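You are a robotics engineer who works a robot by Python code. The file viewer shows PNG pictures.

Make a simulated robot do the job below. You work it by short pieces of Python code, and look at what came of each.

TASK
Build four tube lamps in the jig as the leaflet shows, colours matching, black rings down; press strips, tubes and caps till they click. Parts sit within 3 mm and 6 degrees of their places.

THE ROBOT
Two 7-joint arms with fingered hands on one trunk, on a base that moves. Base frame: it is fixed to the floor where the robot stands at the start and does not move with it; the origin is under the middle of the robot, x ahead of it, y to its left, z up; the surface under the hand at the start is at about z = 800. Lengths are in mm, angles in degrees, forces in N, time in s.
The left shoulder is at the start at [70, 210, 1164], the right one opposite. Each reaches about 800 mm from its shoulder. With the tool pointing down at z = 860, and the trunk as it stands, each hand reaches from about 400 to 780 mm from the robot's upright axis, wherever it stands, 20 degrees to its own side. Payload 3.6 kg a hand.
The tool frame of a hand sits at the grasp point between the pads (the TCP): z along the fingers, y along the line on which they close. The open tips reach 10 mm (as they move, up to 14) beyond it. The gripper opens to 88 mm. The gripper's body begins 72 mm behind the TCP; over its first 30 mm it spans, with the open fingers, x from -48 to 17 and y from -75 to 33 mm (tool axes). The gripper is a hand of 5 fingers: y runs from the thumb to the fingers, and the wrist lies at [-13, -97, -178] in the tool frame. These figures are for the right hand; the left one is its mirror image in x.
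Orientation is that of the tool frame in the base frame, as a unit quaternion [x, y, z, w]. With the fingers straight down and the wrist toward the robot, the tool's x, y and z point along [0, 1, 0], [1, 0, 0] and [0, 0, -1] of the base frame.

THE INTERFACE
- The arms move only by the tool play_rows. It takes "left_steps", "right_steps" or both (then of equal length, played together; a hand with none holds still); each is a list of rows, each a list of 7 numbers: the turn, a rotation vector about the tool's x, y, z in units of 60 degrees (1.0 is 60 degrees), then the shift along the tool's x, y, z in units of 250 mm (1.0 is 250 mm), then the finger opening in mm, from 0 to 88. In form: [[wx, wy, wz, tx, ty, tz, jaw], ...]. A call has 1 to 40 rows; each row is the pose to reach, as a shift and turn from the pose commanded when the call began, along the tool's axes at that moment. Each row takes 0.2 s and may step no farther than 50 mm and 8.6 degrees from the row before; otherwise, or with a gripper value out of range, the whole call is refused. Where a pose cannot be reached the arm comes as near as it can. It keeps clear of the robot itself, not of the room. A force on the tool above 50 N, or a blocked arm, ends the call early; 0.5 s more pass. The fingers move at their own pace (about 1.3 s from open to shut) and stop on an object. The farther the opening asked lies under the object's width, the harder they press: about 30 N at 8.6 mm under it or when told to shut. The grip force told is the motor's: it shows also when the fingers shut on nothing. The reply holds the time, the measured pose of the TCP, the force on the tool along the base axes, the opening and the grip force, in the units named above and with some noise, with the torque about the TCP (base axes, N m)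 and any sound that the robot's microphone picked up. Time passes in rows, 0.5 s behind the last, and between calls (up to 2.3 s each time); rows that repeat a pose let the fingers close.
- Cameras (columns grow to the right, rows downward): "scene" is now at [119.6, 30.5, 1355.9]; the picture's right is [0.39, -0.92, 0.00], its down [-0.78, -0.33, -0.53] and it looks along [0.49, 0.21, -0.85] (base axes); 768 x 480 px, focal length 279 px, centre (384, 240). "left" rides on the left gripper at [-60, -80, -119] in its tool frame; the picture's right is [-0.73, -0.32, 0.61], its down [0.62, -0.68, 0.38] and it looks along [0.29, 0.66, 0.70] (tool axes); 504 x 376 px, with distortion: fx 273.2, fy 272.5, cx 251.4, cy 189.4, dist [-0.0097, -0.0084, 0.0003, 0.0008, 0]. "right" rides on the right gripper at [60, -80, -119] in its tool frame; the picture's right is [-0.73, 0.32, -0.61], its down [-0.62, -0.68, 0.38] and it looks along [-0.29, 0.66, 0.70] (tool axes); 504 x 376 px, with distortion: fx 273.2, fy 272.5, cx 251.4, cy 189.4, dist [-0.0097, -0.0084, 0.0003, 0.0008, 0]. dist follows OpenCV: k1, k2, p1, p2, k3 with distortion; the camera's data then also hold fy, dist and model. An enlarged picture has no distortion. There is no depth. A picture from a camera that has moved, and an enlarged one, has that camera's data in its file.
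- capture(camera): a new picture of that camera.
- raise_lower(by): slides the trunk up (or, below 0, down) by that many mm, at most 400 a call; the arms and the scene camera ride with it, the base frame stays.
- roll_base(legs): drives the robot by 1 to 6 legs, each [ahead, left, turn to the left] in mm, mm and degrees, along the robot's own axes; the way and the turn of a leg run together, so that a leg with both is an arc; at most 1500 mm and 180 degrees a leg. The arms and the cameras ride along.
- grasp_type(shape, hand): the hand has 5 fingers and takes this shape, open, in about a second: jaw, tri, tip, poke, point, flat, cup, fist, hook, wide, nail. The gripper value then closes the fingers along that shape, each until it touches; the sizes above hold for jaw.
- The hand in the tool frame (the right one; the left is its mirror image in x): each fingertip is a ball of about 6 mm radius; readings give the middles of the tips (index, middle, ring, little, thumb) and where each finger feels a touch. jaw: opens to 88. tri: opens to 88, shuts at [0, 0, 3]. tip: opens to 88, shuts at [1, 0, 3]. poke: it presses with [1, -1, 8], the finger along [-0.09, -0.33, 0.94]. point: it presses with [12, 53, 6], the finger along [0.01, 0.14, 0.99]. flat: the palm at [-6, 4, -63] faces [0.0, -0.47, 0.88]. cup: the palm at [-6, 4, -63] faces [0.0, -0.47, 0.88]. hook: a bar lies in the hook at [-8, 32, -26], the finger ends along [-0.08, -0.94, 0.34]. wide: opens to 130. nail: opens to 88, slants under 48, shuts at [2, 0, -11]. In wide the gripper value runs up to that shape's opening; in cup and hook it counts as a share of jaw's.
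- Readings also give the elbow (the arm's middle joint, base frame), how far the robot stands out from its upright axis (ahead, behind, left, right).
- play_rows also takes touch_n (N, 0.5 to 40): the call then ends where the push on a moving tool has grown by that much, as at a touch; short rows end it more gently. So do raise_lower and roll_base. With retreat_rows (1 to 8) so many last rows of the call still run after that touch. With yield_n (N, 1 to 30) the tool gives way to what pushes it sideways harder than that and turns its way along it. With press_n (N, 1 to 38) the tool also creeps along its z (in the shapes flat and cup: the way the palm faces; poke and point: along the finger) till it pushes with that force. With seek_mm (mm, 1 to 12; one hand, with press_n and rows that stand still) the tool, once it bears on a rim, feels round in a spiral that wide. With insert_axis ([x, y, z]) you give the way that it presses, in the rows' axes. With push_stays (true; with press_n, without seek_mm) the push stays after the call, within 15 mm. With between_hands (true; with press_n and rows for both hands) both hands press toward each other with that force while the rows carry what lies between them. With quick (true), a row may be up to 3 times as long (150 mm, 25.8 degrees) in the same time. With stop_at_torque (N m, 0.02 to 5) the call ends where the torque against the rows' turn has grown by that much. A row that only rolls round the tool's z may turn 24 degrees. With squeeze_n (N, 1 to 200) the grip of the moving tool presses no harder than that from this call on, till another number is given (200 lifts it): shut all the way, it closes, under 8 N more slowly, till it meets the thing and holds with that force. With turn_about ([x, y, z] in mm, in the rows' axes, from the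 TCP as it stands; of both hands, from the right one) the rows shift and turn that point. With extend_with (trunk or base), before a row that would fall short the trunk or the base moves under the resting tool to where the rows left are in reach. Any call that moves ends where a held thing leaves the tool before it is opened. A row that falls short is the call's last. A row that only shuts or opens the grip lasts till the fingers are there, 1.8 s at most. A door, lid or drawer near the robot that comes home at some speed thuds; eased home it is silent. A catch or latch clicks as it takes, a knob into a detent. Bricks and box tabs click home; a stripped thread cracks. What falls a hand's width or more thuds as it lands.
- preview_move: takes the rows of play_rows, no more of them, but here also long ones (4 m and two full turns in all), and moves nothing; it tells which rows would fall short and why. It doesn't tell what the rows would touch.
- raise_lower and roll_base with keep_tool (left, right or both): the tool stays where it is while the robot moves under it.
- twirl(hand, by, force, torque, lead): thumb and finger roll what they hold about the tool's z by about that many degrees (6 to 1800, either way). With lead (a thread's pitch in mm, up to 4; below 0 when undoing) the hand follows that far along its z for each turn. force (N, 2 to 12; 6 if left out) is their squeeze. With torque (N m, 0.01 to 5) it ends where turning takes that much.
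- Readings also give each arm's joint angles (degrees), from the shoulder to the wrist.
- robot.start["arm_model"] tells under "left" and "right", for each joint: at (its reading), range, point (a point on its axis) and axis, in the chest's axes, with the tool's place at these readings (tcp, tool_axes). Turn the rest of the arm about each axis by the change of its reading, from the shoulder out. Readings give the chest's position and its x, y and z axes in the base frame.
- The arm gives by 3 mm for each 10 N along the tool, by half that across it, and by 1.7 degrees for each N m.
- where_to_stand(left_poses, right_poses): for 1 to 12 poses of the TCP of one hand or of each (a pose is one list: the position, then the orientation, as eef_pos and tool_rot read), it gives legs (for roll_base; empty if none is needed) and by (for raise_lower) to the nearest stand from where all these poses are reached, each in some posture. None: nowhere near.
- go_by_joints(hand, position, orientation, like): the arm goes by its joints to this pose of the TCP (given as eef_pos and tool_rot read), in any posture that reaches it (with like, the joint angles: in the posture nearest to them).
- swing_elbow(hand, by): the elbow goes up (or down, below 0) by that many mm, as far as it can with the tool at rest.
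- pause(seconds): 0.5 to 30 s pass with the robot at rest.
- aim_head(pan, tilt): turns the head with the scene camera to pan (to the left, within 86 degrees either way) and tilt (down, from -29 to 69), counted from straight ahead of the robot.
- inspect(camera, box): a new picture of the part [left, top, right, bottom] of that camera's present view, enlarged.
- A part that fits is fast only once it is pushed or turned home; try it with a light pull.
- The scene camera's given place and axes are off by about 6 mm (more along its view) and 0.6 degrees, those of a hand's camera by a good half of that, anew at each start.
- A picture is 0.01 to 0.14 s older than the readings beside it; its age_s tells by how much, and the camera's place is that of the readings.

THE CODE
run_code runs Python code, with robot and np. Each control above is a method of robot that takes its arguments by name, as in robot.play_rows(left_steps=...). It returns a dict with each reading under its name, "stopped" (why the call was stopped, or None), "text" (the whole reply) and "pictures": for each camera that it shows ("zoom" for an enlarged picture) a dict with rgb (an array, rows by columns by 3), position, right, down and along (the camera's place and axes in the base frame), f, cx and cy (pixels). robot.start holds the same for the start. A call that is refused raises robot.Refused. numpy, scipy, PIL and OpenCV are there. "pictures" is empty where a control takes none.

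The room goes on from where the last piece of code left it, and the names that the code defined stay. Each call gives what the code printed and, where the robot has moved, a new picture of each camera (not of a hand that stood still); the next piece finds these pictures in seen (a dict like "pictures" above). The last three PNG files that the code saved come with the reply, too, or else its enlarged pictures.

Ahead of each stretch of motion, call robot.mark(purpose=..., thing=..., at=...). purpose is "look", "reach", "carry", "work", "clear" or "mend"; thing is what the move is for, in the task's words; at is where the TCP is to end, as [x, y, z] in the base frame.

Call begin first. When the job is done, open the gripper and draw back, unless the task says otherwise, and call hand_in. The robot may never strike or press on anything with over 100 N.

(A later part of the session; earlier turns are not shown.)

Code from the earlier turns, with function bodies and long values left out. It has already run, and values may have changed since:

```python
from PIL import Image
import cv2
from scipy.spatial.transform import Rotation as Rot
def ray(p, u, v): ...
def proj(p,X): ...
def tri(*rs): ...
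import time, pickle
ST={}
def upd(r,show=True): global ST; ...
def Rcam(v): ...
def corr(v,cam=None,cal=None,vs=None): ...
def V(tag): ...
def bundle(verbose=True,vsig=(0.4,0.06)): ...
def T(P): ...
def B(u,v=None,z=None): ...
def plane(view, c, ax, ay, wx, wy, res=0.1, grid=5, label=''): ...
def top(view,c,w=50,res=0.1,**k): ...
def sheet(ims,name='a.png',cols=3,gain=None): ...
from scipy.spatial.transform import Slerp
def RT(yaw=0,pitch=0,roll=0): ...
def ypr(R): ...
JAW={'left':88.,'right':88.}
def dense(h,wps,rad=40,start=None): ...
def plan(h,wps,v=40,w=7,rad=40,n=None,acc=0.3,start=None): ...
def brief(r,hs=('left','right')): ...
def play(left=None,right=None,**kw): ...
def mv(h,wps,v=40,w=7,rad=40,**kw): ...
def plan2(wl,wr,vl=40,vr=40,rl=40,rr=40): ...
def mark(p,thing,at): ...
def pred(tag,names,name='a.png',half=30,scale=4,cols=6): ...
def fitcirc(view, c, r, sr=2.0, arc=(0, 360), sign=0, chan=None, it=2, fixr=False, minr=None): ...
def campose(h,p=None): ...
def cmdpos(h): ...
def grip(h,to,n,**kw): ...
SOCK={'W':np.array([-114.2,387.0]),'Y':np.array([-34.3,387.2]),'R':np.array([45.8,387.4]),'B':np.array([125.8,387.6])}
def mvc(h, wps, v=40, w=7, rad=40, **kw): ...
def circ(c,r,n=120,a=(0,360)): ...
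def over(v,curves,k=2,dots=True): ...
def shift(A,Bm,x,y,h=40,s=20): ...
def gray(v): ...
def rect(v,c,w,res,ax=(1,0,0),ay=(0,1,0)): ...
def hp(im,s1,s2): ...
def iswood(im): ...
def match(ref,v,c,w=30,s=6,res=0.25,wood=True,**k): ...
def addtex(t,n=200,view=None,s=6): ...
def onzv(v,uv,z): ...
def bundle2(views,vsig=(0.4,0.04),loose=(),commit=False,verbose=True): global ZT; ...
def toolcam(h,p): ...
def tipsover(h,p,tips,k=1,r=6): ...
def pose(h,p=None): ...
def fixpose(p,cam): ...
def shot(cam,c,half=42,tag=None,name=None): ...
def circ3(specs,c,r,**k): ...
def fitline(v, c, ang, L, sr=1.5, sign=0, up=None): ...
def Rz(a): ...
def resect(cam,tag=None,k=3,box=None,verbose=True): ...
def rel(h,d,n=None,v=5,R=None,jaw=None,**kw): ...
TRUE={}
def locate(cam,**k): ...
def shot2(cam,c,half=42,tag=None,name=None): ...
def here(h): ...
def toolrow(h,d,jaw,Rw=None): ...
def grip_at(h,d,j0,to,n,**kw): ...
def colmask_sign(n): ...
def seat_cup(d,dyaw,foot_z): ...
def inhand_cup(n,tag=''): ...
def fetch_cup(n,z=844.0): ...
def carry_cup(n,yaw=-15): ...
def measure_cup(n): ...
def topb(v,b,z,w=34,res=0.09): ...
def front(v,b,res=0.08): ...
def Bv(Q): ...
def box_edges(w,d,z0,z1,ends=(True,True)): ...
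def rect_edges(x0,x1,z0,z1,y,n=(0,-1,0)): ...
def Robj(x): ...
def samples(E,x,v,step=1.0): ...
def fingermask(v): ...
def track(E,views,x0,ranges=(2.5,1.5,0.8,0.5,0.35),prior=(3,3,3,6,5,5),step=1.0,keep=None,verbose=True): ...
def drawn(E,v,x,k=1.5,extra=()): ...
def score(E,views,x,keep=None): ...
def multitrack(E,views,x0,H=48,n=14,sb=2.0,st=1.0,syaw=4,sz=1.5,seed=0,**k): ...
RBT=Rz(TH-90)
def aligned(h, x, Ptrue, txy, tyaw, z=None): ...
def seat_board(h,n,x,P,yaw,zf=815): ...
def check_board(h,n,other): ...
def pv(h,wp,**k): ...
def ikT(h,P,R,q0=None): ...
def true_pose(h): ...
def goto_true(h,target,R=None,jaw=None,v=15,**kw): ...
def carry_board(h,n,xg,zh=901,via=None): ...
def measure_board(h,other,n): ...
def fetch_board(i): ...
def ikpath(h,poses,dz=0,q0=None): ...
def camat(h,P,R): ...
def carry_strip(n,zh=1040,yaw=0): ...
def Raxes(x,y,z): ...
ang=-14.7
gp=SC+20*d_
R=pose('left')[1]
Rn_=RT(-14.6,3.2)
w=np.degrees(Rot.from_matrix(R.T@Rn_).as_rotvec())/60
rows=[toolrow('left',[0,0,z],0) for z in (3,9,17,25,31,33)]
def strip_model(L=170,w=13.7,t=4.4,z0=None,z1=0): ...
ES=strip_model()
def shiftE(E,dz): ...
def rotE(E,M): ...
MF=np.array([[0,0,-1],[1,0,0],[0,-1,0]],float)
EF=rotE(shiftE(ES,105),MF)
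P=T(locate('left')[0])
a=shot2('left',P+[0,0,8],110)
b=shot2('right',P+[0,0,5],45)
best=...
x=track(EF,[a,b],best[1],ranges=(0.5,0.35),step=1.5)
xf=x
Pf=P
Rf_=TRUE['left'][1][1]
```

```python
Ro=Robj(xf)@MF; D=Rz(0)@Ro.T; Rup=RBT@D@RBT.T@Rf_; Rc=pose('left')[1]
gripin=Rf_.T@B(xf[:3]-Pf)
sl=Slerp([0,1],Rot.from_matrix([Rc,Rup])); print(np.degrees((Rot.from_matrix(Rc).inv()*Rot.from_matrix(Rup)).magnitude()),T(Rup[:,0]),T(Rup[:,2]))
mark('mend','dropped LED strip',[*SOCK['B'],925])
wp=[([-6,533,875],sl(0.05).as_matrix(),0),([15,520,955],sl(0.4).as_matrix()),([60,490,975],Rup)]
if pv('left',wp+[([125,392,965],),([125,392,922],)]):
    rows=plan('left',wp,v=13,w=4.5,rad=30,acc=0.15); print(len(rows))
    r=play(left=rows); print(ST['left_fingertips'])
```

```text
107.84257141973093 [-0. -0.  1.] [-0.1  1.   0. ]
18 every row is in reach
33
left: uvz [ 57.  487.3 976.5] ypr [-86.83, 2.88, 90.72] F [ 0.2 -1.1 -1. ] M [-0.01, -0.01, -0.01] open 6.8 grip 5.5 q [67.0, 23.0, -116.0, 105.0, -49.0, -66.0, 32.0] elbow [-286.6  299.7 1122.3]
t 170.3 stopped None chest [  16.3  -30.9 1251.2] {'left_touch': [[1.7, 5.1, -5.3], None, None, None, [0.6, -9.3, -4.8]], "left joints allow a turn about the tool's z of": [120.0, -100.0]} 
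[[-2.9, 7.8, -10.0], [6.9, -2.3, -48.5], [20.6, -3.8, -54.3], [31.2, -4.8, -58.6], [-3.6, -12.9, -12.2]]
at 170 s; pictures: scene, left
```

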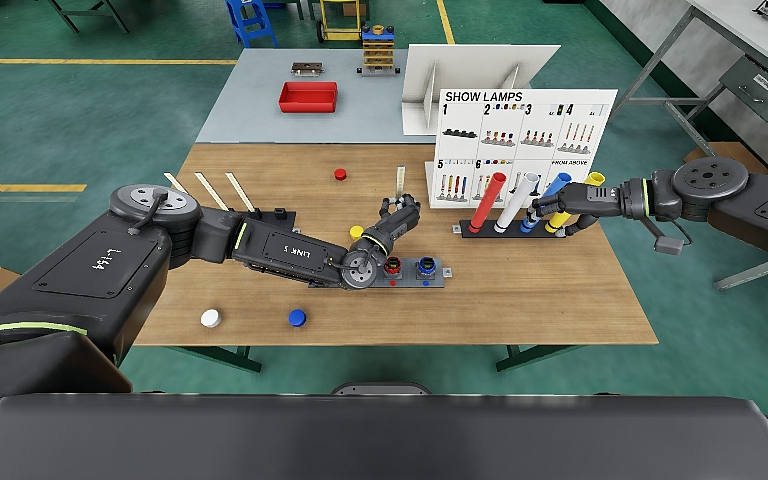

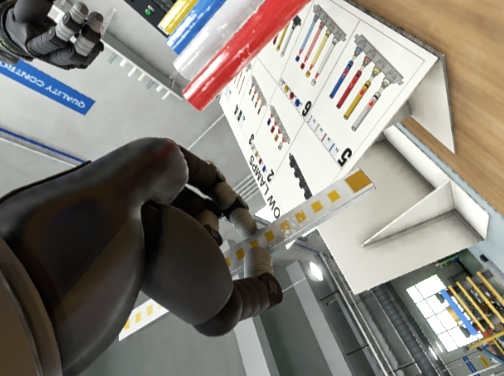

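```python
EB=shiftE(ES,170)   # origin at the foot
def strip_fit(views,x0,E=None,tries=((0,0,0),),**k):
    E=E or EB; best=None
    for du,dv,dz in tries:
        x=np.array(x0,float); x[:3]+=[du,dv,dz]
        try: y=track(E,views,x,ranges=(3,2,1.2,0.8,0.5,0.35),step=1.5,prior=(4,4,4,5,3,3),verbose=False,**k)
        except Exception as e: continue
        sc=score(E,views,y)
        if best is None or sc>best[0]: best=(sc,y)
    return track(E,views,best[1],ranges=(0.5,0.35),step=1.5,**k)
P,R=pose('left'); P=T(P); locate('right',verbose=False)
gpt=P+T(R@gripin); print(gpt)
a=shot('left',gpt,125); b=shot2('right',gpt+[0,0,15],80); s=shot2('scene',gpt+[0,0,15],40)
x0=np.r_[gpt-[0,0,65],0,0,0]
x=strip_fit([a,b,s],x0,tries=[(du,dv,dz) for du in (-3,0,3) for dv in (-3,0,3) for dz in (-2,0)])
print('grip point in tool',R.T@B(x[:3]+Robj(x)@[0,0,65]-P))
sheet([drawn(EB,a,x),drawn(EB,b,x),drawn(EB,s,x,k=1)],cols=2)
```

```text
[ 55.4 482.8 974.3]
pose [57.31, 489.41, 908.9, -11.58, -0.13, 2.34] inliers [(132, 543), (274, 543), (240, 439)]
grip point in tool [-2.6 -0.6 -0.4]
at 170 s; pictures: a.png
```

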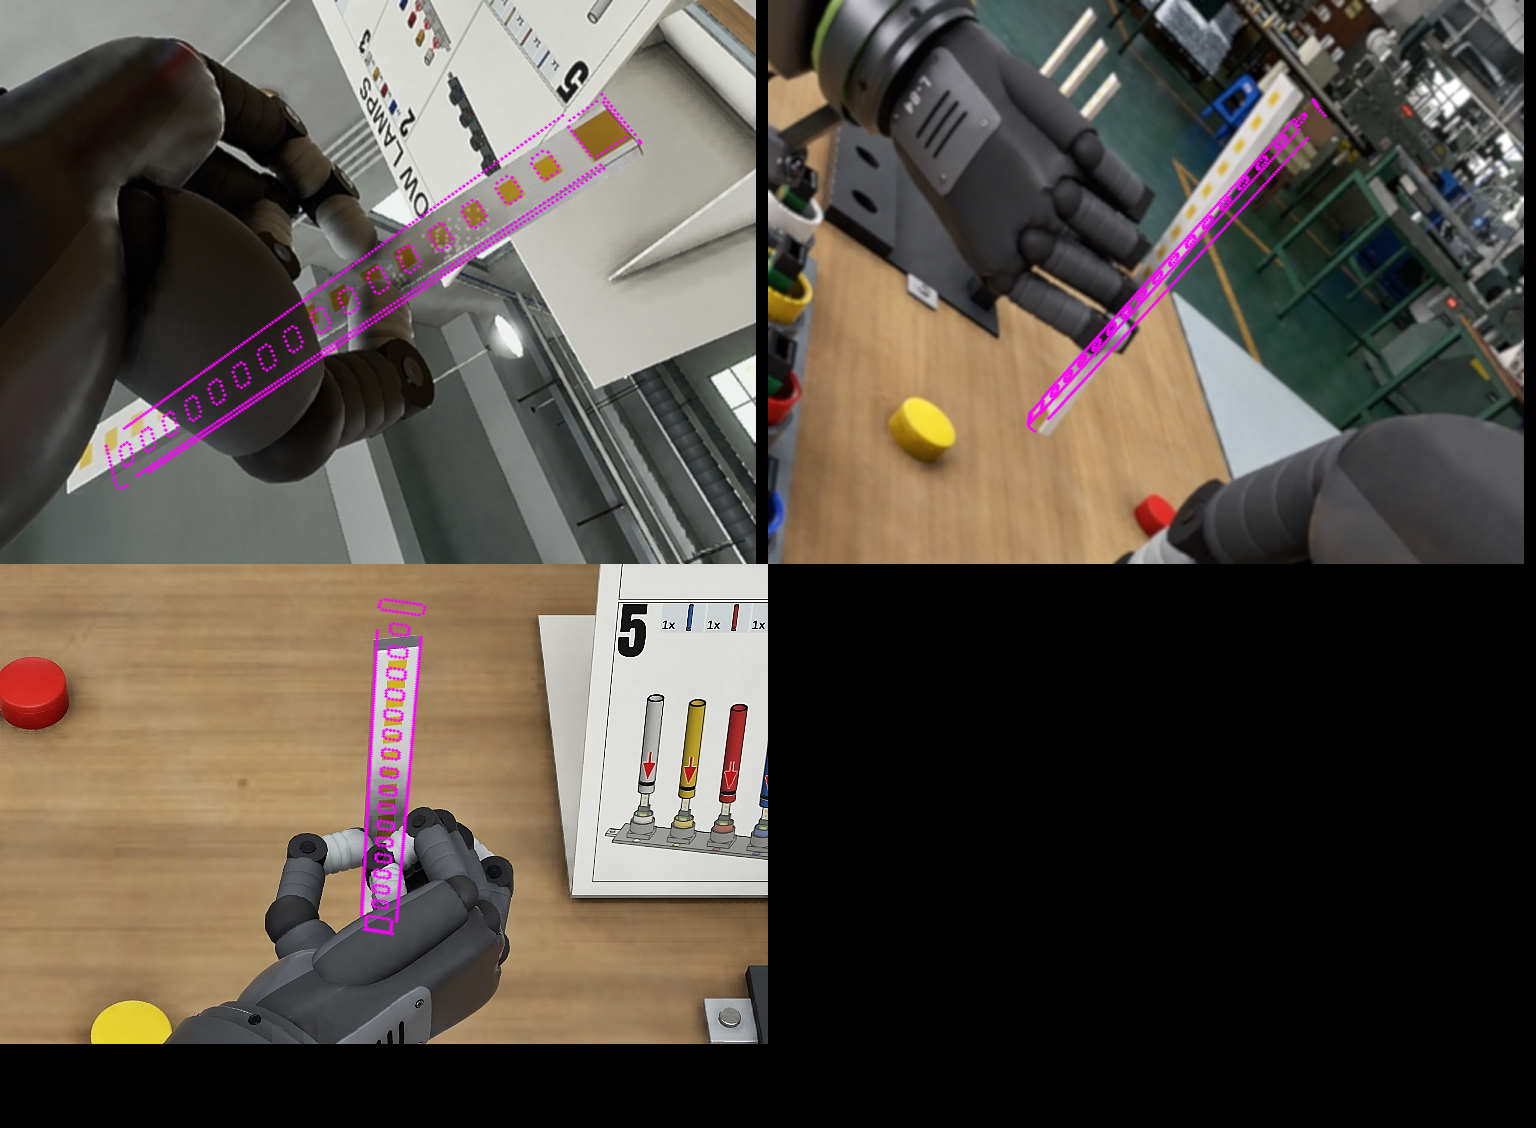

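```python
def from_ends(foot,top_,yaw=0):
    d=(top_-foot)/np.linalg.norm(top_-foot); d0=Rz(-yaw)@d
    return np.r_[(foot+top_)/2-85*d,yaw,np.degrees(np.arctan2(d0[0],d0[2])),np.degrees(-np.arcsin(d0[1]))]
tp,e=tri(ray(b,350,53),ray(s,399,77)); ft,e2=tri(ray(b,181,285),ray(a,415,85)); print(T(tp),e,T(ft),e2,np.linalg.norm(tp-ft))
x=strip_fit([a,b,s],from_ends(T(ft),T(tp),4),tries=[(du,dv,dz) for du in (-1,1) for dv in (-1,1) for dz in (-1,1)])
print('grip point in tool',R.T@B(x[:3]+Robj(x)@[0,0,65]-P))
sheet([drawn(EB,a,x),drawn(EB,b,x),drawn(EB,s,x,k=1)],cols=2)
```

```text
[  54.3  468.5 1078.3] [0.1, 0.1] [ 57.4 494.2 909. ] [0.8, 0.8] 171.19581811091408
pose [56.81, 493.65, 909.42, 7.78, -2.21, 8.32] inliers [(298, 543), (365, 543), (305, 439)]
grip point in tool [-2.7 -1.7 -3.2]
at 170 s; pictures: a.png
```

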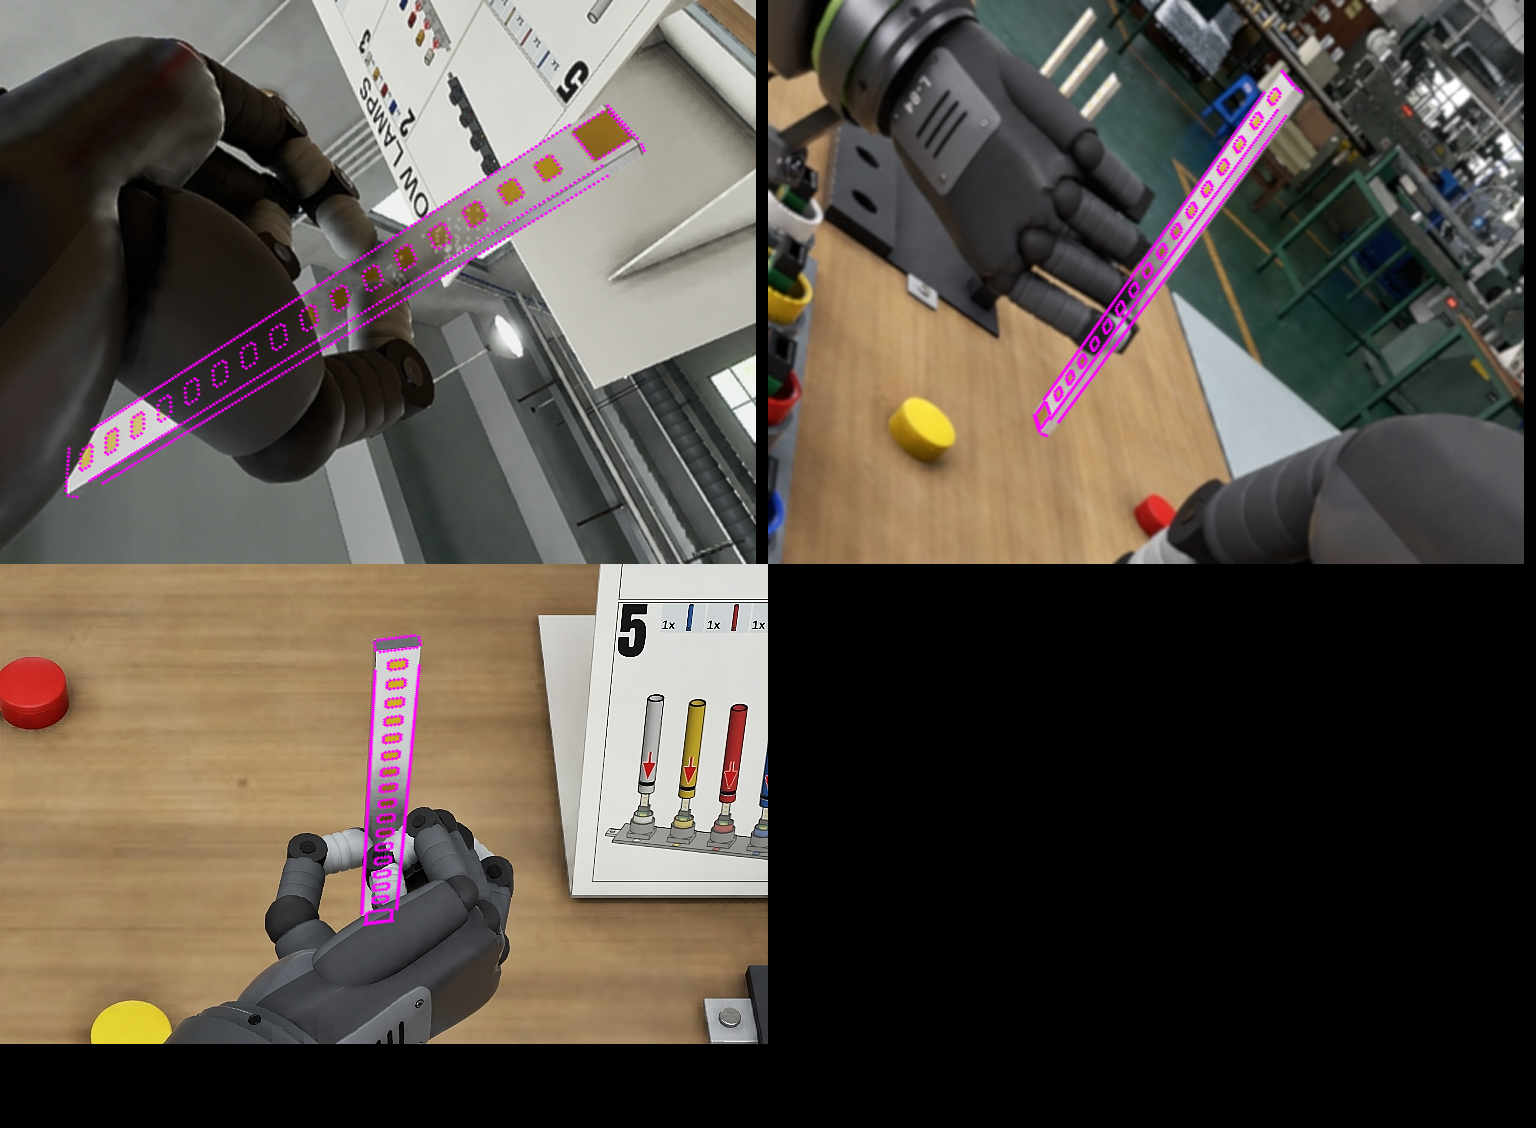

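```python
xs=x.copy(); Ro=Robj(xs); ax_=Ro@[0,0,1]; topc=xs[:3]+170*ax_
Rg=RBT@Ro@RBT.T@RT(0); print(topc,ypr(Rg))
wp=[([230,420,1100],Slerp([0,1],Rot.from_matrix([pose('right')[1],Rg]))(0.45).as_matrix(),40),(topc+45*ax_,Rg,32),(topc+18*ax_,None,30)]
mark('mend','dropped LED strip',topc-10*ax_)
if pv('right',wp+[(topc-12*ax_,)]):
    mvc('right',wp,v=[40,40,14],rad=[70,22])
    Pr=T(locate('right')[0]); b=shot2('right',topc-45*ax_,75); s=shot2('scene',topc-50*ax_,40); a=shot('left',gpt,125)
    x=strip_fit([b,s,a],xs,tries=[(du,dv,0) for du in (-1.5,1.5) for dv in (-1.5,1.5)])
    print('top-tcp in tool',TRUE['right'][1][1].T@B(x[:3]+Robj(x)@[0,0,170]-Pr),ST['right_fingertips'],ST['left_fingertips'])
    sheet([drawn(EB,b,x),drawn(EB,s,x,k=1)],cols=2)
```

```text
[  53.7  468.4 1077.5] [ 8.1  8.3 -2.2]
10 every row is in reach
right: uvz [  52.6  465.3 1096.4] ypr [8.28, 8.34, -2.15] F [-0.3 -0.6  0.4] M [0.0, -0.02, -0.02] open 30.4 grip 0.1 q [113.0, 28.0, -113.0, 122.0, 54.0, -70.0, 96.0] elbow [ 348.   296.5 1351.3]
t 173.8 stopped None chest [  15.   -30.3 1250.3] {'left_touch': [[0.2, 5.5, -4.9], None, None, None, [-0.1, -8.7, -4.6]], "right joints allow a turn about the tool's z of": [100.0, -50.0]} 
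right true [  53.2  464.8 1095.8] [8.29, 8.32, -2.16] n 64 rms 0.59 | reading [  52.3  465.4 1096.4] cam [  53.3  465.  1096.5] cmd [  53.5  465.6 1095.5]
pose [56.22, 494.72, 910.07, 6.52, -2.07, 9.12] inliers [(412, 554), (267, 439), (181, 543)]
top-tcp in tool [ 0.3 -0.2 18.2] [[7.2, 20.5, 2.7], [-7.0, 21.2, 3.7], [-20.9, -6.1, -47.0], [-30.0, -7.7, -51.6], [0.4, -20.6, 1.7]] [[-2.9, 7.8, -10.0], [6.9, -2.3, -48.5], [20.6, -3.8, -54.3], [31.2, -4.8, -58.6], [-3.6, -12.9, -12.2]]
at 174 s; pictures: scene, right, a.png
```

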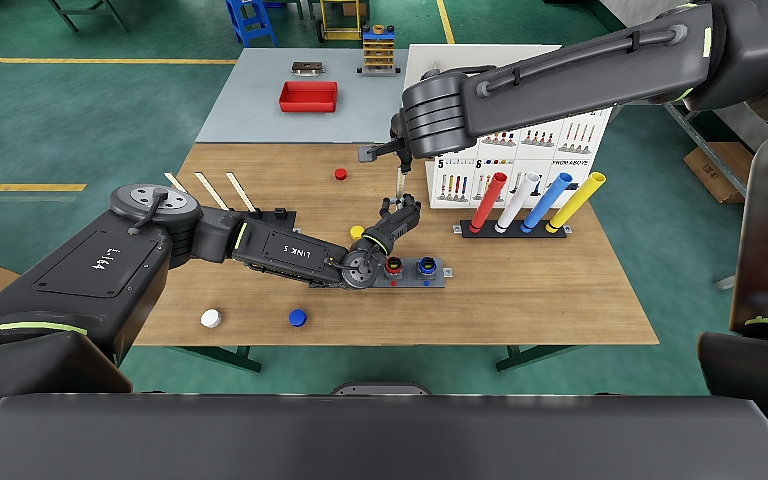

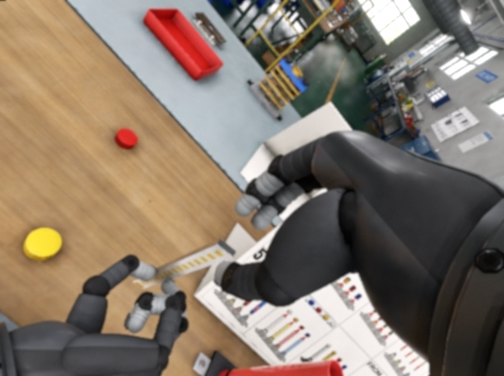

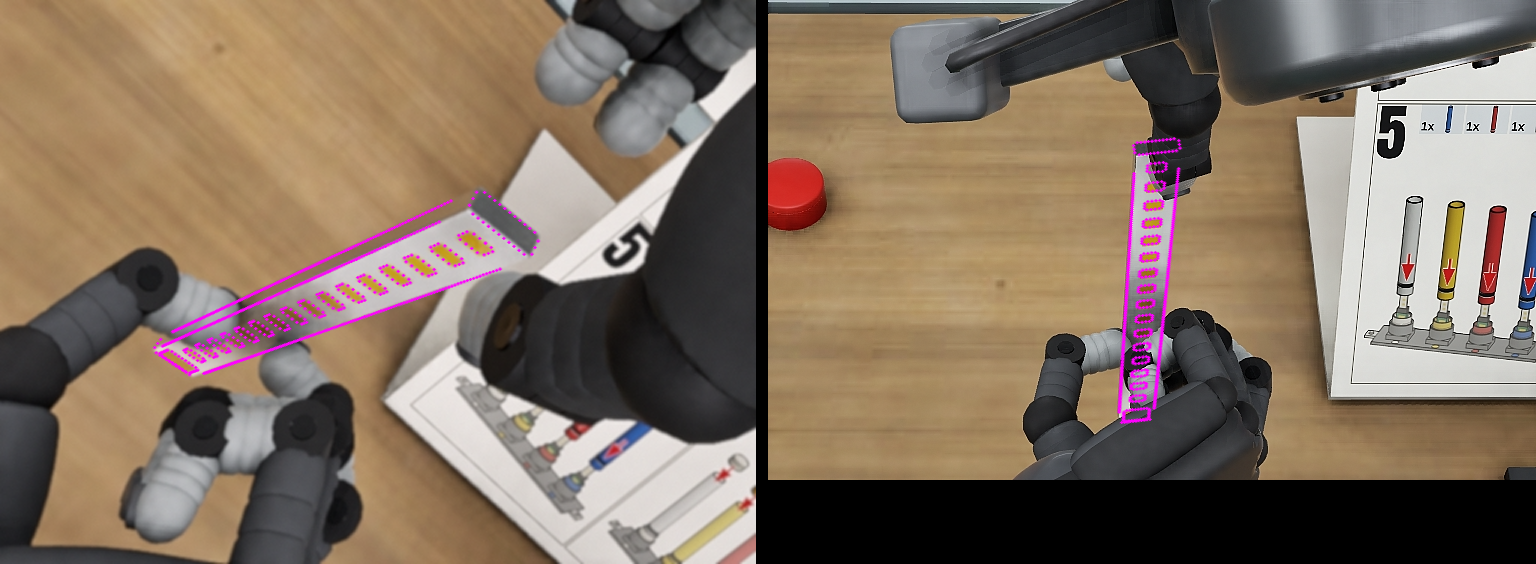

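```python
def toolmove(h,d,n,jaws):
    s=0.5-0.5*np.cos(np.pi*np.arange(1,n+1)/n); j=np.linspace(JAW[h],jaws,n+1)[1:]
    return [[0,0,0,*[float(a) for a in np.array(d)*t/250],float(q)] for t,q in zip(s,j)]
play(right=toolmove('right',[0.3,0.1,30],4,24))
Pr=T(locate('right')[0]); b=shot2('right',topc-45*ax_,75); s=shot2('scene',topc-50*ax_,40)
x=strip_fit([b,s],x); d=TRUE['right'][1][1].T@B(x[:3]+Robj(x)@[0,0,170]-Pr); print('top-tcp in tool',d)
d=TRUE['right'][1][1].T@B(x[:3]+Robj(x)@[0,0,155]-Pr); print(d)
if abs(d[0])<2.5 and abs(d[1])<4:
    row=[0,0,0,float(d[0]/250),float((d[1]+0.7)/250),0]
    r=play(right=[row+[18.],row+[0.],row+[0.],row+[0.]],squeeze_n=9); print(ST['right_fingertips'])
    b=shot('right',topc-30*ax_,60); Image.fromarray(b['rgb']).save('a.png')
```

```text
right: uvz [  52.7  469.7 1066.8] ypr [8.27, 8.41, -2.13] F [ 0.6  0.5 -0.6] M [-0.04, -0.04, 0.03] open 24.3 grip 0.0 q [109.0, 27.0, -115.0, 120.0, 49.0, -69.0, 97.0] elbow [ 343.8  305.7 1333.2]
t 175.1 stopped None chest [  15.   -30.1 1250.3] {'left_touch': [[-0.7, 3.4, -5.5], None, None, None, [0.1, -9.9, -5.2]], "right joints allow a turn about the tool's z of": [110.0, -50.0]} 
right true [  52.9  469.8 1067.1] [8.27, 8.34, -2.15] n 64 rms 0.53 | reading [  52.5  469.6 1067. ] cam [  53.2  470.1 1066.3] cmd [  53.8  470.5 1065.8]
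pose [55.62, 495.42, 909.12, 1.56, -1.1, 9.64] inliers [(415, 554), (260, 439)]
top-tcp in tool [ -0.2  -1.5 -10. ]
[-0.2 -1.2  5. ]
right: uvz [  52.6  470.6 1065.2] ypr [8.27, 8.44, -2.15] F [-0.1 -0.9  0.1] M [-0.0, -0.01, -0.02] open 4.6 grip 6.3 q [109.0, 27.0, -115.0, 120.0, 48.0, -69.0, 97.0] elbow [ 343.8  305.7 1333.2]
t 177.5 stopped None chest [  15.   -30.1 1250.3] {'left_mean force': [0.0, 0.06, 0.0], 'left_touch': [[1.1, 4.6, -5.9], None, None, None, [-0.2, -9.1, -5.1]], 'right_mean force': [0.07, 0.1, -0.19], 'right_touch': [[7.6, 0.7, 4.5], [-4.6, 1.4, 1.6], None, None, [0.2, -3.0, 0.1]], "right joints allow a turn about the tool's z of": [110.0, -50.0]} 
[[7.2, 6.4, 3.8], [-8.6, 4.5, 2.5], [-20.4, -5.9, -51.6], [-30.4, -7.4, -55.6], [0.7, -8.3, 1.0]]
at 178 s; pictures: scene, right, a.png
```

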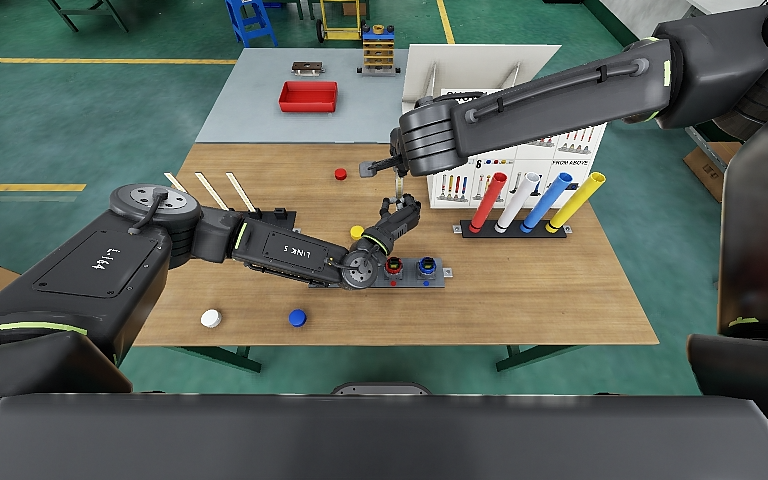

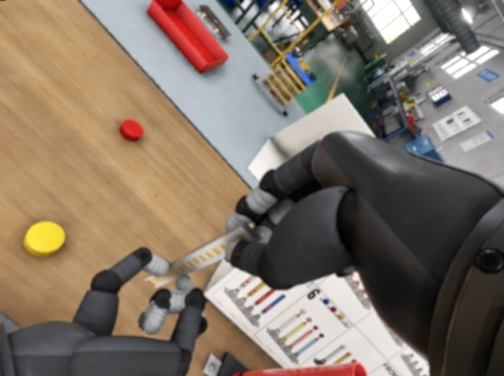

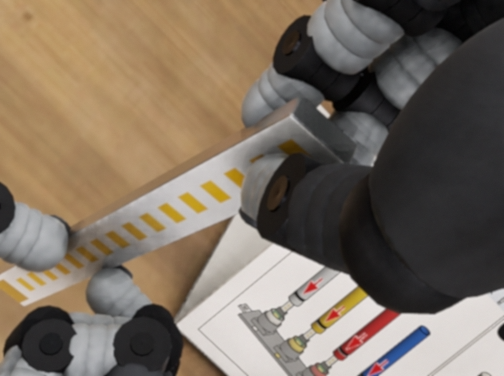

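```python
mark('clear','LED strip',[-325,390,1000])
c=here('left'); Rc=pose('left')[1]; Ro_=RT(-68,15); sl=Slerp([0,1],Rot.from_matrix([Rc,Ro_]))
wp=[(c+[0,-32,0],None,32),(c+[-90,-40,10],sl(0.12).as_matrix(),36),([-325,390,1000],Ro_,40)]
if pv('left',wp):
    r=play(left=[[0,0,0,0,0,0,30.]])
    print(ST['right_touch'],ST['right_fingertips'],ST['right_grip_force'])
    mvc('left',wp,v=[16,35,45],w=7,rad=[15,50])
    print(ST['right_touch'],ST['right_fingertips'],ST['right_grip_force'])
```

```text
15 every row is in reach
left: uvz [ 57.9 487.6 976.1] ypr [-86.94, 2.91, 90.78] F [0.  0.5 0.6] M [0.01, -0.01, 0.0] open 29.8 grip 0.2 q [66.0, 23.0, -116.0, 105.0, -49.0, -66.0, 31.0] elbow [-287.2  302.  1124.2]
t 180.0 stopped None chest [  15.   -30.1 1250.3] {'left_mean force': [-0.04, 0.09, 0.09], 'right_mean force': [0.06, -0.11, -0.02], 'right_touch': [[4.7, 2.5, 3.2], [-3.5, 1.9, 2.6], None, None, [1.3, -2.2, 1.6]], "left joints allow a turn about the tool's z of": [80.0, -100.0]} 
[[4.7, 2.5, 3.2], [-3.5, 1.9, 2.6], None, None, [1.3, -2.2, 1.6]] [[6.5, 5.4, 3.1], [-8.6, 4.5, 2.5], [-20.9, -3.8, -55.8], [-29.8, -5.1, -59.4], [0.2, -7.1, 1.7]] 5.9
left: uvz [-325.5  390.9 1001.4] ypr [-68.16, 14.96, 0.07] F [-1.1 -0.6  0.8] M [-0.02, -0.0, 0.01] open 39.2 grip 0.0 q [37.0, 89.0, -55.0, 103.0, 140.0, -51.0, -81.0] elbow [-500.2   70.5 1235.7]
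t 186.4 stopped None chest [  13.   -30.4 1251.6] {'right_touch': [[4.8, 2.1, 3.0], [-4.7, 1.5, 1.9], None, None, [1.3, -2.3, 2.0]], "left joints allow a turn about the tool's z of": [40.0, -40.0]} 
[[4.8, 2.1, 3.0], [-4.7, 1.5, 1.9], None, None, [1.3, -2.3, 2.0]] [[6.5, 5.4, 3.1], [-8.6, 4.5, 2.5], [-20.9, -3.8, -55.8], [-29.8, -5.1, -59.4], [0.2, -7.1, 1.7]] 6.2
at 186 s; pictures: scene, left
```

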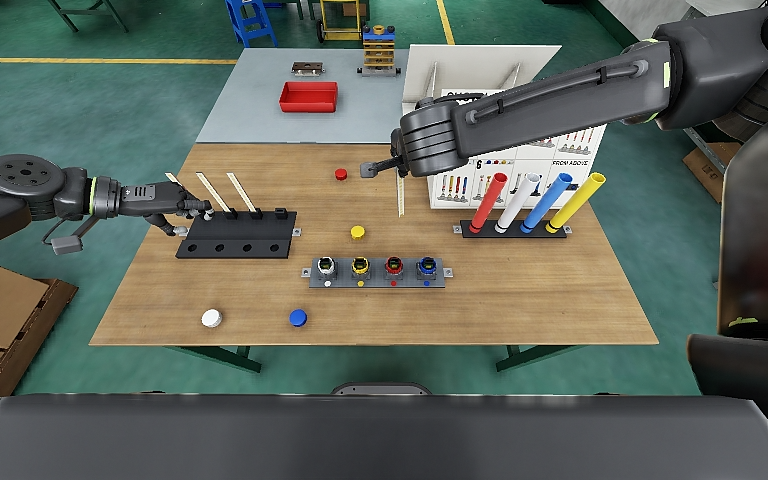

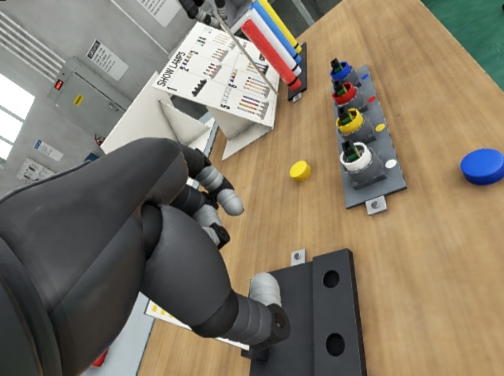

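```python
def pose_from_top(tp,yaw,pit,rol):
    x=np.r_[0,0,0,yaw,pit,rol]; x[:3]=tp-Robj(x)@[0,0,170]; return x
def coarse(E,views,tp,yaw,pits,rols):
    # blurred edge score over a grid of leans
    ims=[cv2.GaussianBlur(np.log(v['rgb'].astype(np.float32)+12),(0,0),2.5) for v in views]; out=[]
    gs=[(cv2.Sobel(i,cv2.CV_32F,1,0),cv2.Sobel(i,cv2.CV_32F,0,1)) for i in ims]
    x=pose_from_top(tp,yaw,np.mean(pits),np.mean(rols)); SM=[samples(E,x,v,2.0) for v in views]
    for p in pits:
        for q in rols:
            x=pose_from_top(tp,yaw,p,q); R=Robj(x); s=0
            for v,(gx,gy),(P,D) in zip(views,gs,SM):
                W=x[:3]+P@R.T; uv=proj(v,Bv(W)); d=proj(v,Bv(W+0.5*D@R.T))-uv; d/=np.linalg.norm(d,axis=1)[:,None]
                f=lambda g: cv2.remap(g,uv[None,:,0].astype(np.float32),uv[None,:,1].astype(np.float32),cv2.INTER_LINEAR)[0]
                s+=np.minimum(np.linalg.norm(-d[:,1:]*f(gx)+d[:,:1]*f(gy),axis=1),0.8).sum()
            out.append((s,x))
    out.sort(key=lambda o:-o[0]); return [o[1] for o in out]
def fit_strip(h,other,depth,lean=(0,0),yaw=0,span=7,name='a.png',E=None,keep=None):
    o=locate(h); P=true_pose(h); R=o[1] if o else pose(h)[1]; locate(other,verbose=False); E=E or EB
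    tp=P+T(R@[0,-0.7,-depth]); mid=pose_from_top(tp,yaw,*lean); ax=Robj(mid)@[0,0,1]
    views=[shot2(h,tp-55*ax,72),shot2(other,tp-110*ax,60),shot2('scene',tp-100*ax,36)]
    c=coarse(E,views,tp,yaw,lean[0]+np.arange(-span*0.7,span*0.7+.1,0.5),lean[1]+np.arange(-span,span+.1,0.5)); best=None
    for x0 in c[:4]:
        for dz in (-1.5,0,1.5):
            x1=x0.copy(); x1[2]+=dz
            try: y=track(E,views,x1,ranges=(2,1.2,0.8,0.5,0.35),step=1.5,prior=(4,4,4,5,3,3),verbose=False,keep=keep)
            except Exception: continue
            sc=score(E,views,y)
            if best is None or sc>best[0]: best=(sc,y)
    x=track(E,views,best[1],ranges=(0.5,0.35),step=1.5,keep=keep)
    ft=x[:3]+[0,0,4]; v2=[shot2(h,ft,32),shot2(other,ft,30),shot2('scene',ft,20)]
    x=track(E,views+v2,x,ranges=(0.6,0.35),step=1.0,keep=keep)
    print('top in tool',R.T@B(x[:3]+Robj(x)@[0,0,170]-P))
    sheet([drawn(E,views[0],x,k=1),drawn(E,views[1],x,k=1),drawn(E,views[2],x,k=0.66)]+[drawn(E,v2[0],x,k=1),drawn(E,v2[1],x,k=1),drawn(E,v2[2],x,k=0.66)],name,cols=3)
    return x,P
x,P=fit_strip('right','left',11,lean=(-1,8),yaw=4)
```

```text
right true [  52.1  469.6 1065.8] [8.29, 8.31, -2.23] n 87 rms 0.55 | reading [  51.6  469.5 1065.3] cam [  52.2  470.5 1065. ] cmd [  54.3  469.3 1065.2]
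pose [62.67, 482.43, 911.7, 12.61, -5.76, 4.2] inliers [(211, 554), (297, 511), (214, 552)]
pose [62.78, 482.52, 911.69, 12.89, -5.84, 4.17] inliers [(361, 885), (339, 531), (349, 881), (96, 885), (102, 531), (153, 881)]
top in tool [  3.2  -0.3 -14.9]
at 186 s; pictures: scene, a.png
```

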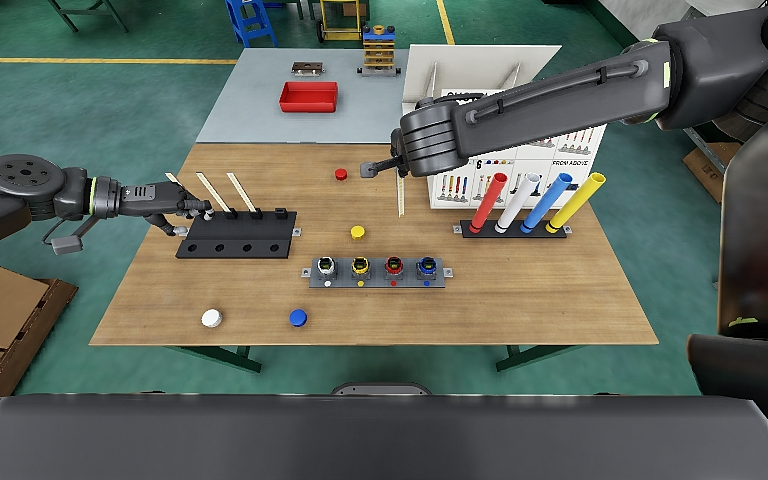

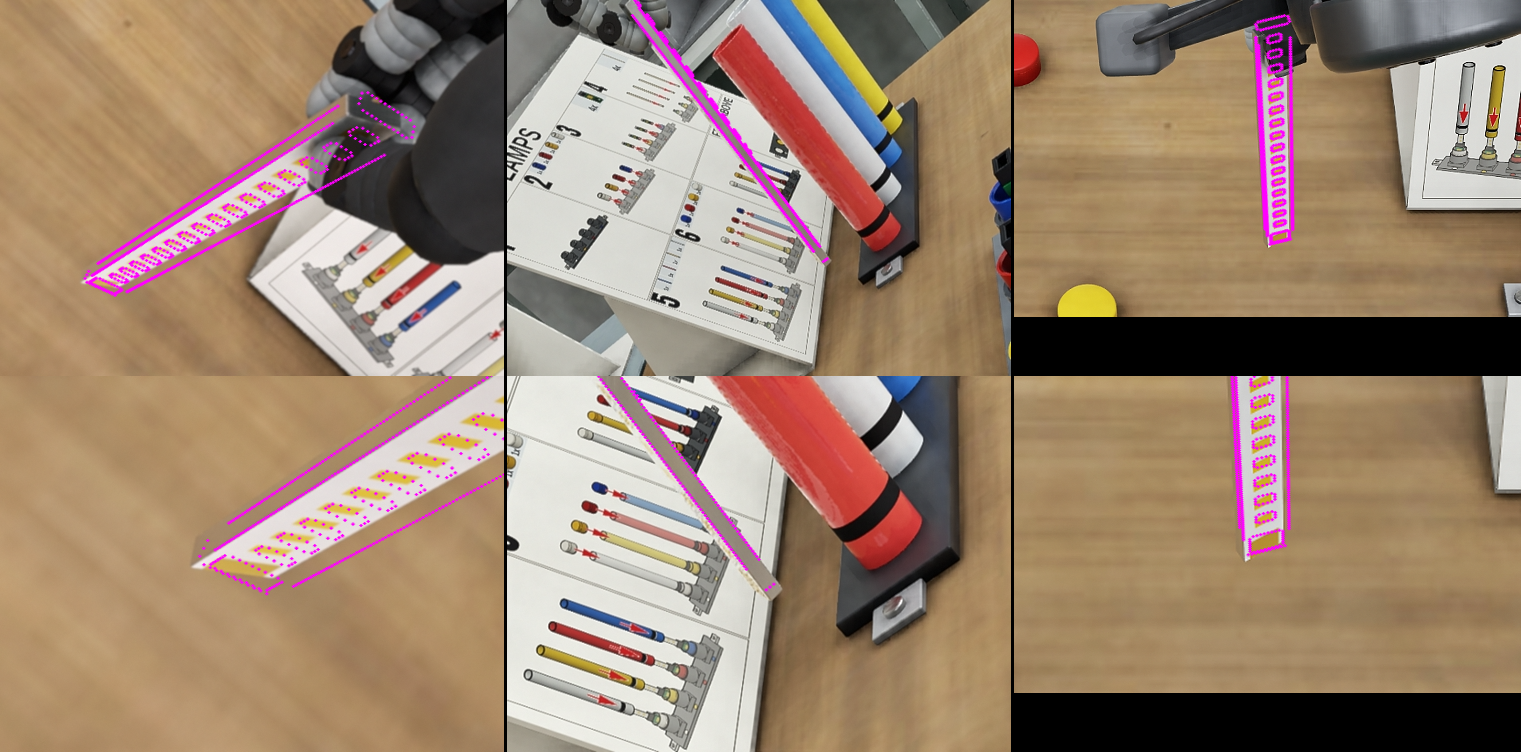

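```python
def strip_model2(L=170,w=13.7,t=4.4):
    E=box_edges(w,t,0,L)
    for sy in (-1,1):
        for i in range(16):
            z=L-7.2-9.63*i; E+=rect_edges(-2.85,2.85,z-2.2,z+2.2,sy*t/2,(0,sy,0))
        E+=rect_edges(-5,5,0.7,9.5,sy*t/2,(0,sy,0))
    return E
EB=strip_model2()
def fit_strip(h,other,depth,lean=(0,0),yaws=(-12,0,12),span=7,name='a.png',keep=None,x0=None,relocate=True):
    if relocate: locate(h); locate(other,verbose=False)
    o=TRUE[h][1]; P=true_pose(h); R=o[1] if o else pose(h)[1]; E=EB
    tp=P+T(R@[0,-0.7,-depth]); mid=pose_from_top(tp,0,*lean) if x0 is None else x0; ax=Robj(mid)@[0,0,1]
    views=[shot2(h,tp-55*ax,72),shot2(other,tp-110*ax,60),shot2('scene',tp-100*ax,36)]
    if x0 is None:
        c=coarse(E,views,tp,0,lean[0]+np.arange(-span*0.7,span*0.7+.1,0.5),lean[1]+np.arange(-span,span+.1,0.5)); cs=[(q[:3],tp) for q in c[:2]]
    else: cs=[(x0[:3],x0[:3]+170*ax)]
    ft=cs[0][0]+[0,0,6]; v2=[shot2(h,ft,32),shot2(other,ft,30),shot2('scene',ft,20)]; res=[]
    for f_,t_ in cs:
        for yw in yaws:
            for dz in (-3,0,3):
                x1=from_ends(f_+[0,0,dz],t_+[0,0,dz],yw)
                try: y=track(E,views+v2,x1,ranges=(2.5,1.5,0.8,0.5),step=2,prior=(4,4,4,10,3,3),verbose=False,keep=keep)
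                except Exception: continue
                res.append((score(E,views+v2,y),y))
    res.sort(key=lambda o:-o[0]); print([(round(s_),np.round(y,1).tolist()) for s_,y in res[:3]])
    x=track(E,views+v2,res[0][1],ranges=(0.6,0.4,0.35),step=1.0,keep=keep)
    print('top in tool',R.T@B(x[:3]+Robj(x)@[0,0,170]-P))
    sheet([drawn(E,views[0],x,k=1),drawn(E,views[1],x,k=1),drawn(E,views[2],x,k=0.66)]+[drawn(E,v2[0],x,k=1),drawn(E,v2[1],x,k=1),drawn(E,v2[2],x,k=0.66)],name,cols=3)
    return x,P
t0=time.time(); x,P=fit_strip('right','left',11,lean=(-3,5),yaws=(10,20,30),relocate=False); print(time.time()-t0)
```

```text
[(1084, [62.8, 482.4, 911.8, 12.1, -5.7, 4.2]), (1056, [63.2, 482.9, 908.1, 12.4, -5.8, 4.3]), (1038, [63.7, 483.0, 903.0, 10.5, -5.6, 4.3])]
pose [62.86, 482.48, 911.78, 12.27, -5.79, 4.24] inliers [(357, 885), (502, 885), (346, 881), (125, 885), (186, 885), (141, 881)]
top in tool [  3.1  -0.3 -15. ]
28.351901531219482
at 186 s; pictures: a.png
```

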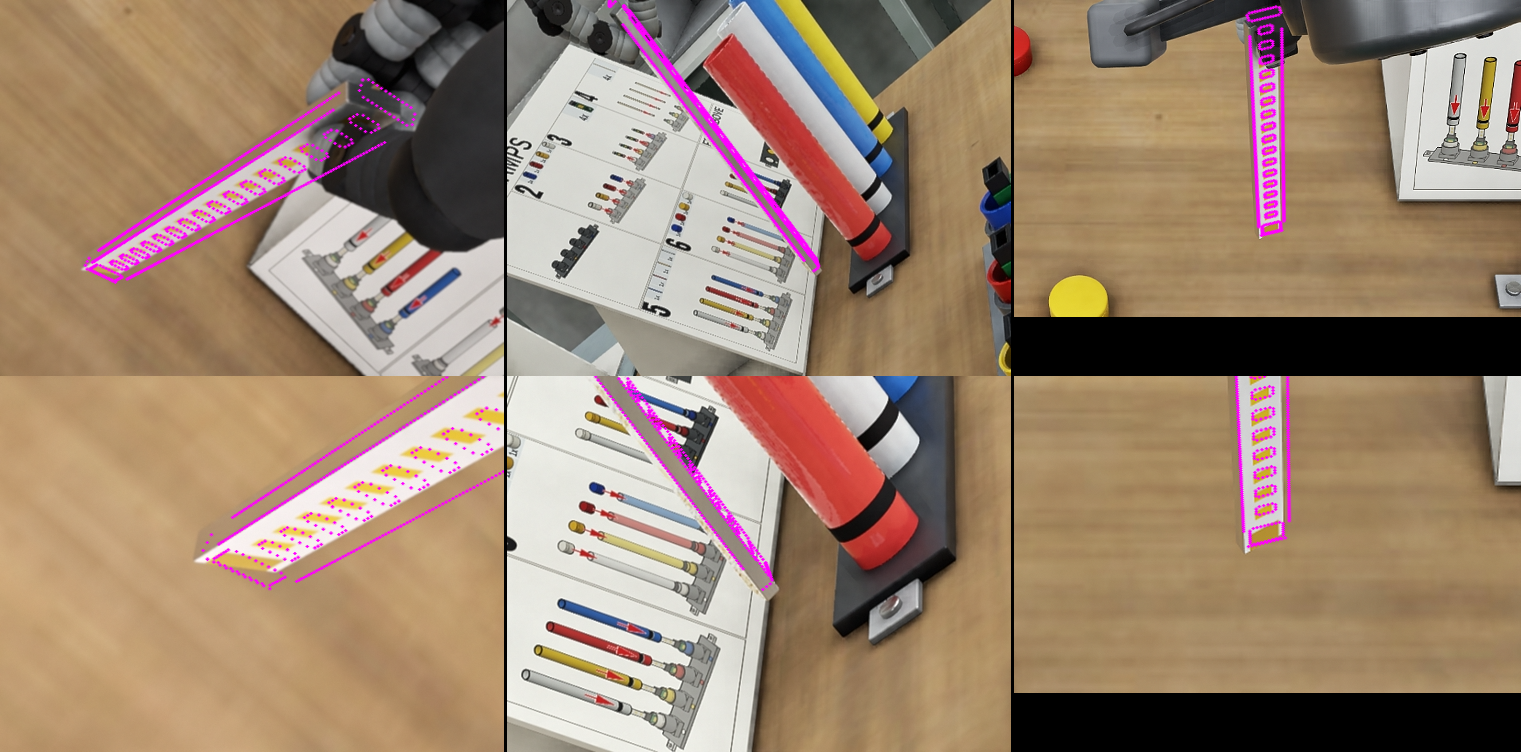

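```python
def strip_maps(v,blur):
    im=v['rgb'].astype(np.float32); R_,G_,B_=im[...,0],im[...,1],im[...,2]; mx=im.max(2); mn=im.min(2)
    w=np.exp(-(((mx-mn)/(mx+1))/0.14)**2)*np.clip((mx-110)/50,0,1); y=np.clip(((G_-B_)/(G_+1)-0.42)/0.15,0,1)*np.clip((G_/(R_+1)-0.6)/0.1,0,1)
    return [cv2.GaussianBlur(m,(0,0),blur) for m in (w,y)]
_w=[];_y=[]
for i in range(16):
    z=170-7.2-9.63*i
    _y+=[(dx,z+dz) for dx in (-1.9,0,1.9) for dz in (-1.2,1.2)]
    _w+=[(dx,z) for dx in (-6,-4,4,6)]+[(dx,z+4.8) for dx in (-6,-2,2,6)]
_y+=[(dx,z) for dx in (-4,-2,0,2,4) for z in (1.8,4,6,8.4)]*2; _w+=[(dx,z) for dx in (-6,-3,0,3,6) for z in (11,13.5)]
_w=np.array(_w);_y=np.array(_y)
def cem_strip(views,foot,top_,yaw,sf=(5,5,3),st=2.0,syaw=12,n=1500,iters=14,seed=0,zmin=-1):
    rng=np.random.default_rng(seed); mu=np.r_[foot,top_[:2],yaw]; sg=np.r_[sf,st,st,syaw]; C=np.diag(sg**2)
    W=_w[_w[:,1]>zmin]; Y=_y[_y[:,1]>zmin]
    for it in range(iters):
        if it in (0,4,8): maps=[strip_maps(v,{0:3.0,4:1.8,8:1.0}[it]) for v in views]
        X=rng.multivariate_normal(mu,C,n); F=X[:,:3]; d=np.c_[X[:,3:5]-F[:,:2],np.zeros(n)]; d[:,2]=np.sqrt(170**2-(d[:,:2]**2).sum(1)); d/=170
        ex=np.c_[np.cos(np.radians(X[:,5])),np.sin(np.radians(X[:,5])),np.zeros(n)]; ex-=d*(ex*d).sum(1)[:,None]; ex/=np.linalg.norm(ex,axis=1)[:,None]; ey=np.cross(d,ex); S=np.zeros(n)
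        for v,mp in zip(views,maps):
            cam=T(v['position']); sgn=np.sign(((cam-F)*ey).sum(1)); Rv=np.array([T(v[k]) for k in ('right','down','along')])
            for Q,m,wt in ((W,mp[0],1.0),(Y,mp[1],1.5)):
                Pw=(F+2.2*sgn[:,None]*ey-cam)[:,None]+Q[None,:,:1]*ex[:,None]+Q[None,:,1:]*d[:,None]; c=Pw@Rv.T
                S+=wt*cv2.remap(m,(c[...,0]/c[...,2]*v['f']+v['cx']).astype(np.float32),(c[...,1]/c[...,2]*v['f']+v['cy']).astype(np.float32),cv2.INTER_LINEAR).mean(1)
        el=X[np.argsort(-S)[:n//15]]; mu=el.mean(0); C=0.75*np.cov(el.T)*1.3+0.25*C
    b=X[S.argmax()]; t=np.r_[b[3:5],b[2]+np.sqrt(170**2-((b[3:5]-b[:2])**2).sum())]
    return from_ends(b[:3],t,b[5]),float(S.max())
def fit_strip(h,other,depth,lean=(0,0),yaw=0,name='a.png',keep=None,x0=None,relocate=True,sf=(9,9,3),zmin=-1):
    if relocate: locate(h); locate(other,verbose=False)
    o=TRUE[h][1]; P=true_pose(h); R=o[1] if o else pose(h)[1]; E=EB
    tp=P+T(R@[0,-0.7,-depth]); x0=pose_from_top(tp,yaw,*lean) if x0 is None else x0; ax=Robj(x0)@[0,0,1]; tp=x0[:3]+170*ax
    views=[shot2(h,tp-60*ax,76),shot2(other,tp-110*ax,60),shot2('scene',tp-100*ax,38)]
    rs=[cem_strip([views[0],views[2]],x0[:3],tp,x0[3],sf=sf,seed=k,zmin=zmin) for k in range(3)]; rs.sort(key=lambda r:-r[1]); print([(round(s_,2),np.round(y,1).tolist()) for y,s_ in rs]); x=rs[0][0]
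    ft=x[:3]+[0,0,6]; v2=[shot2(h,ft,32),shot2(other,ft,30),shot2('scene',ft,20)]
    x=track(E,views+v2,x,ranges=(0.8,0.6,0.4,0.35),step=1.2,keep=keep)
    print('top in tool',R.T@B(x[:3]+Robj(x)@[0,0,170]-P))
    sheet([drawn(E,views[0],x,k=1),drawn(E,views[1],x,k=1),drawn(E,views[2],x,k=0.66)]+[drawn(E,v2[0],x,k=1),drawn(E,v2[1],x,k=1),drawn(E,v2[2],x,k=0.66)],name,cols=3)
    return x,P
t0=time.time(); x,P=fit_strip('right','left',11,lean=(-3,5),yaw=12,relocate=False); print(time.time()-t0)
```

```text
[(2.92, [61.5, 484.1, 908.4, 33.5, -7.0, 1.9]), (2.92, [61.6, 484.1, 908.3, 33.6, -7.0, 1.9]), (2.92, [61.6, 484.1, 908.4, 33.6, -7.0, 1.9])]
pose [61.73, 483.95, 908.56, 29.56, -6.83, 2.3] inliers [(535, 719), (396, 719), (625, 719), (288, 719), (117, 719), (289, 719)]
top in tool [  4.3   0.8 -11.6]
15.227778434753418
at 186 s; pictures: a.png
```

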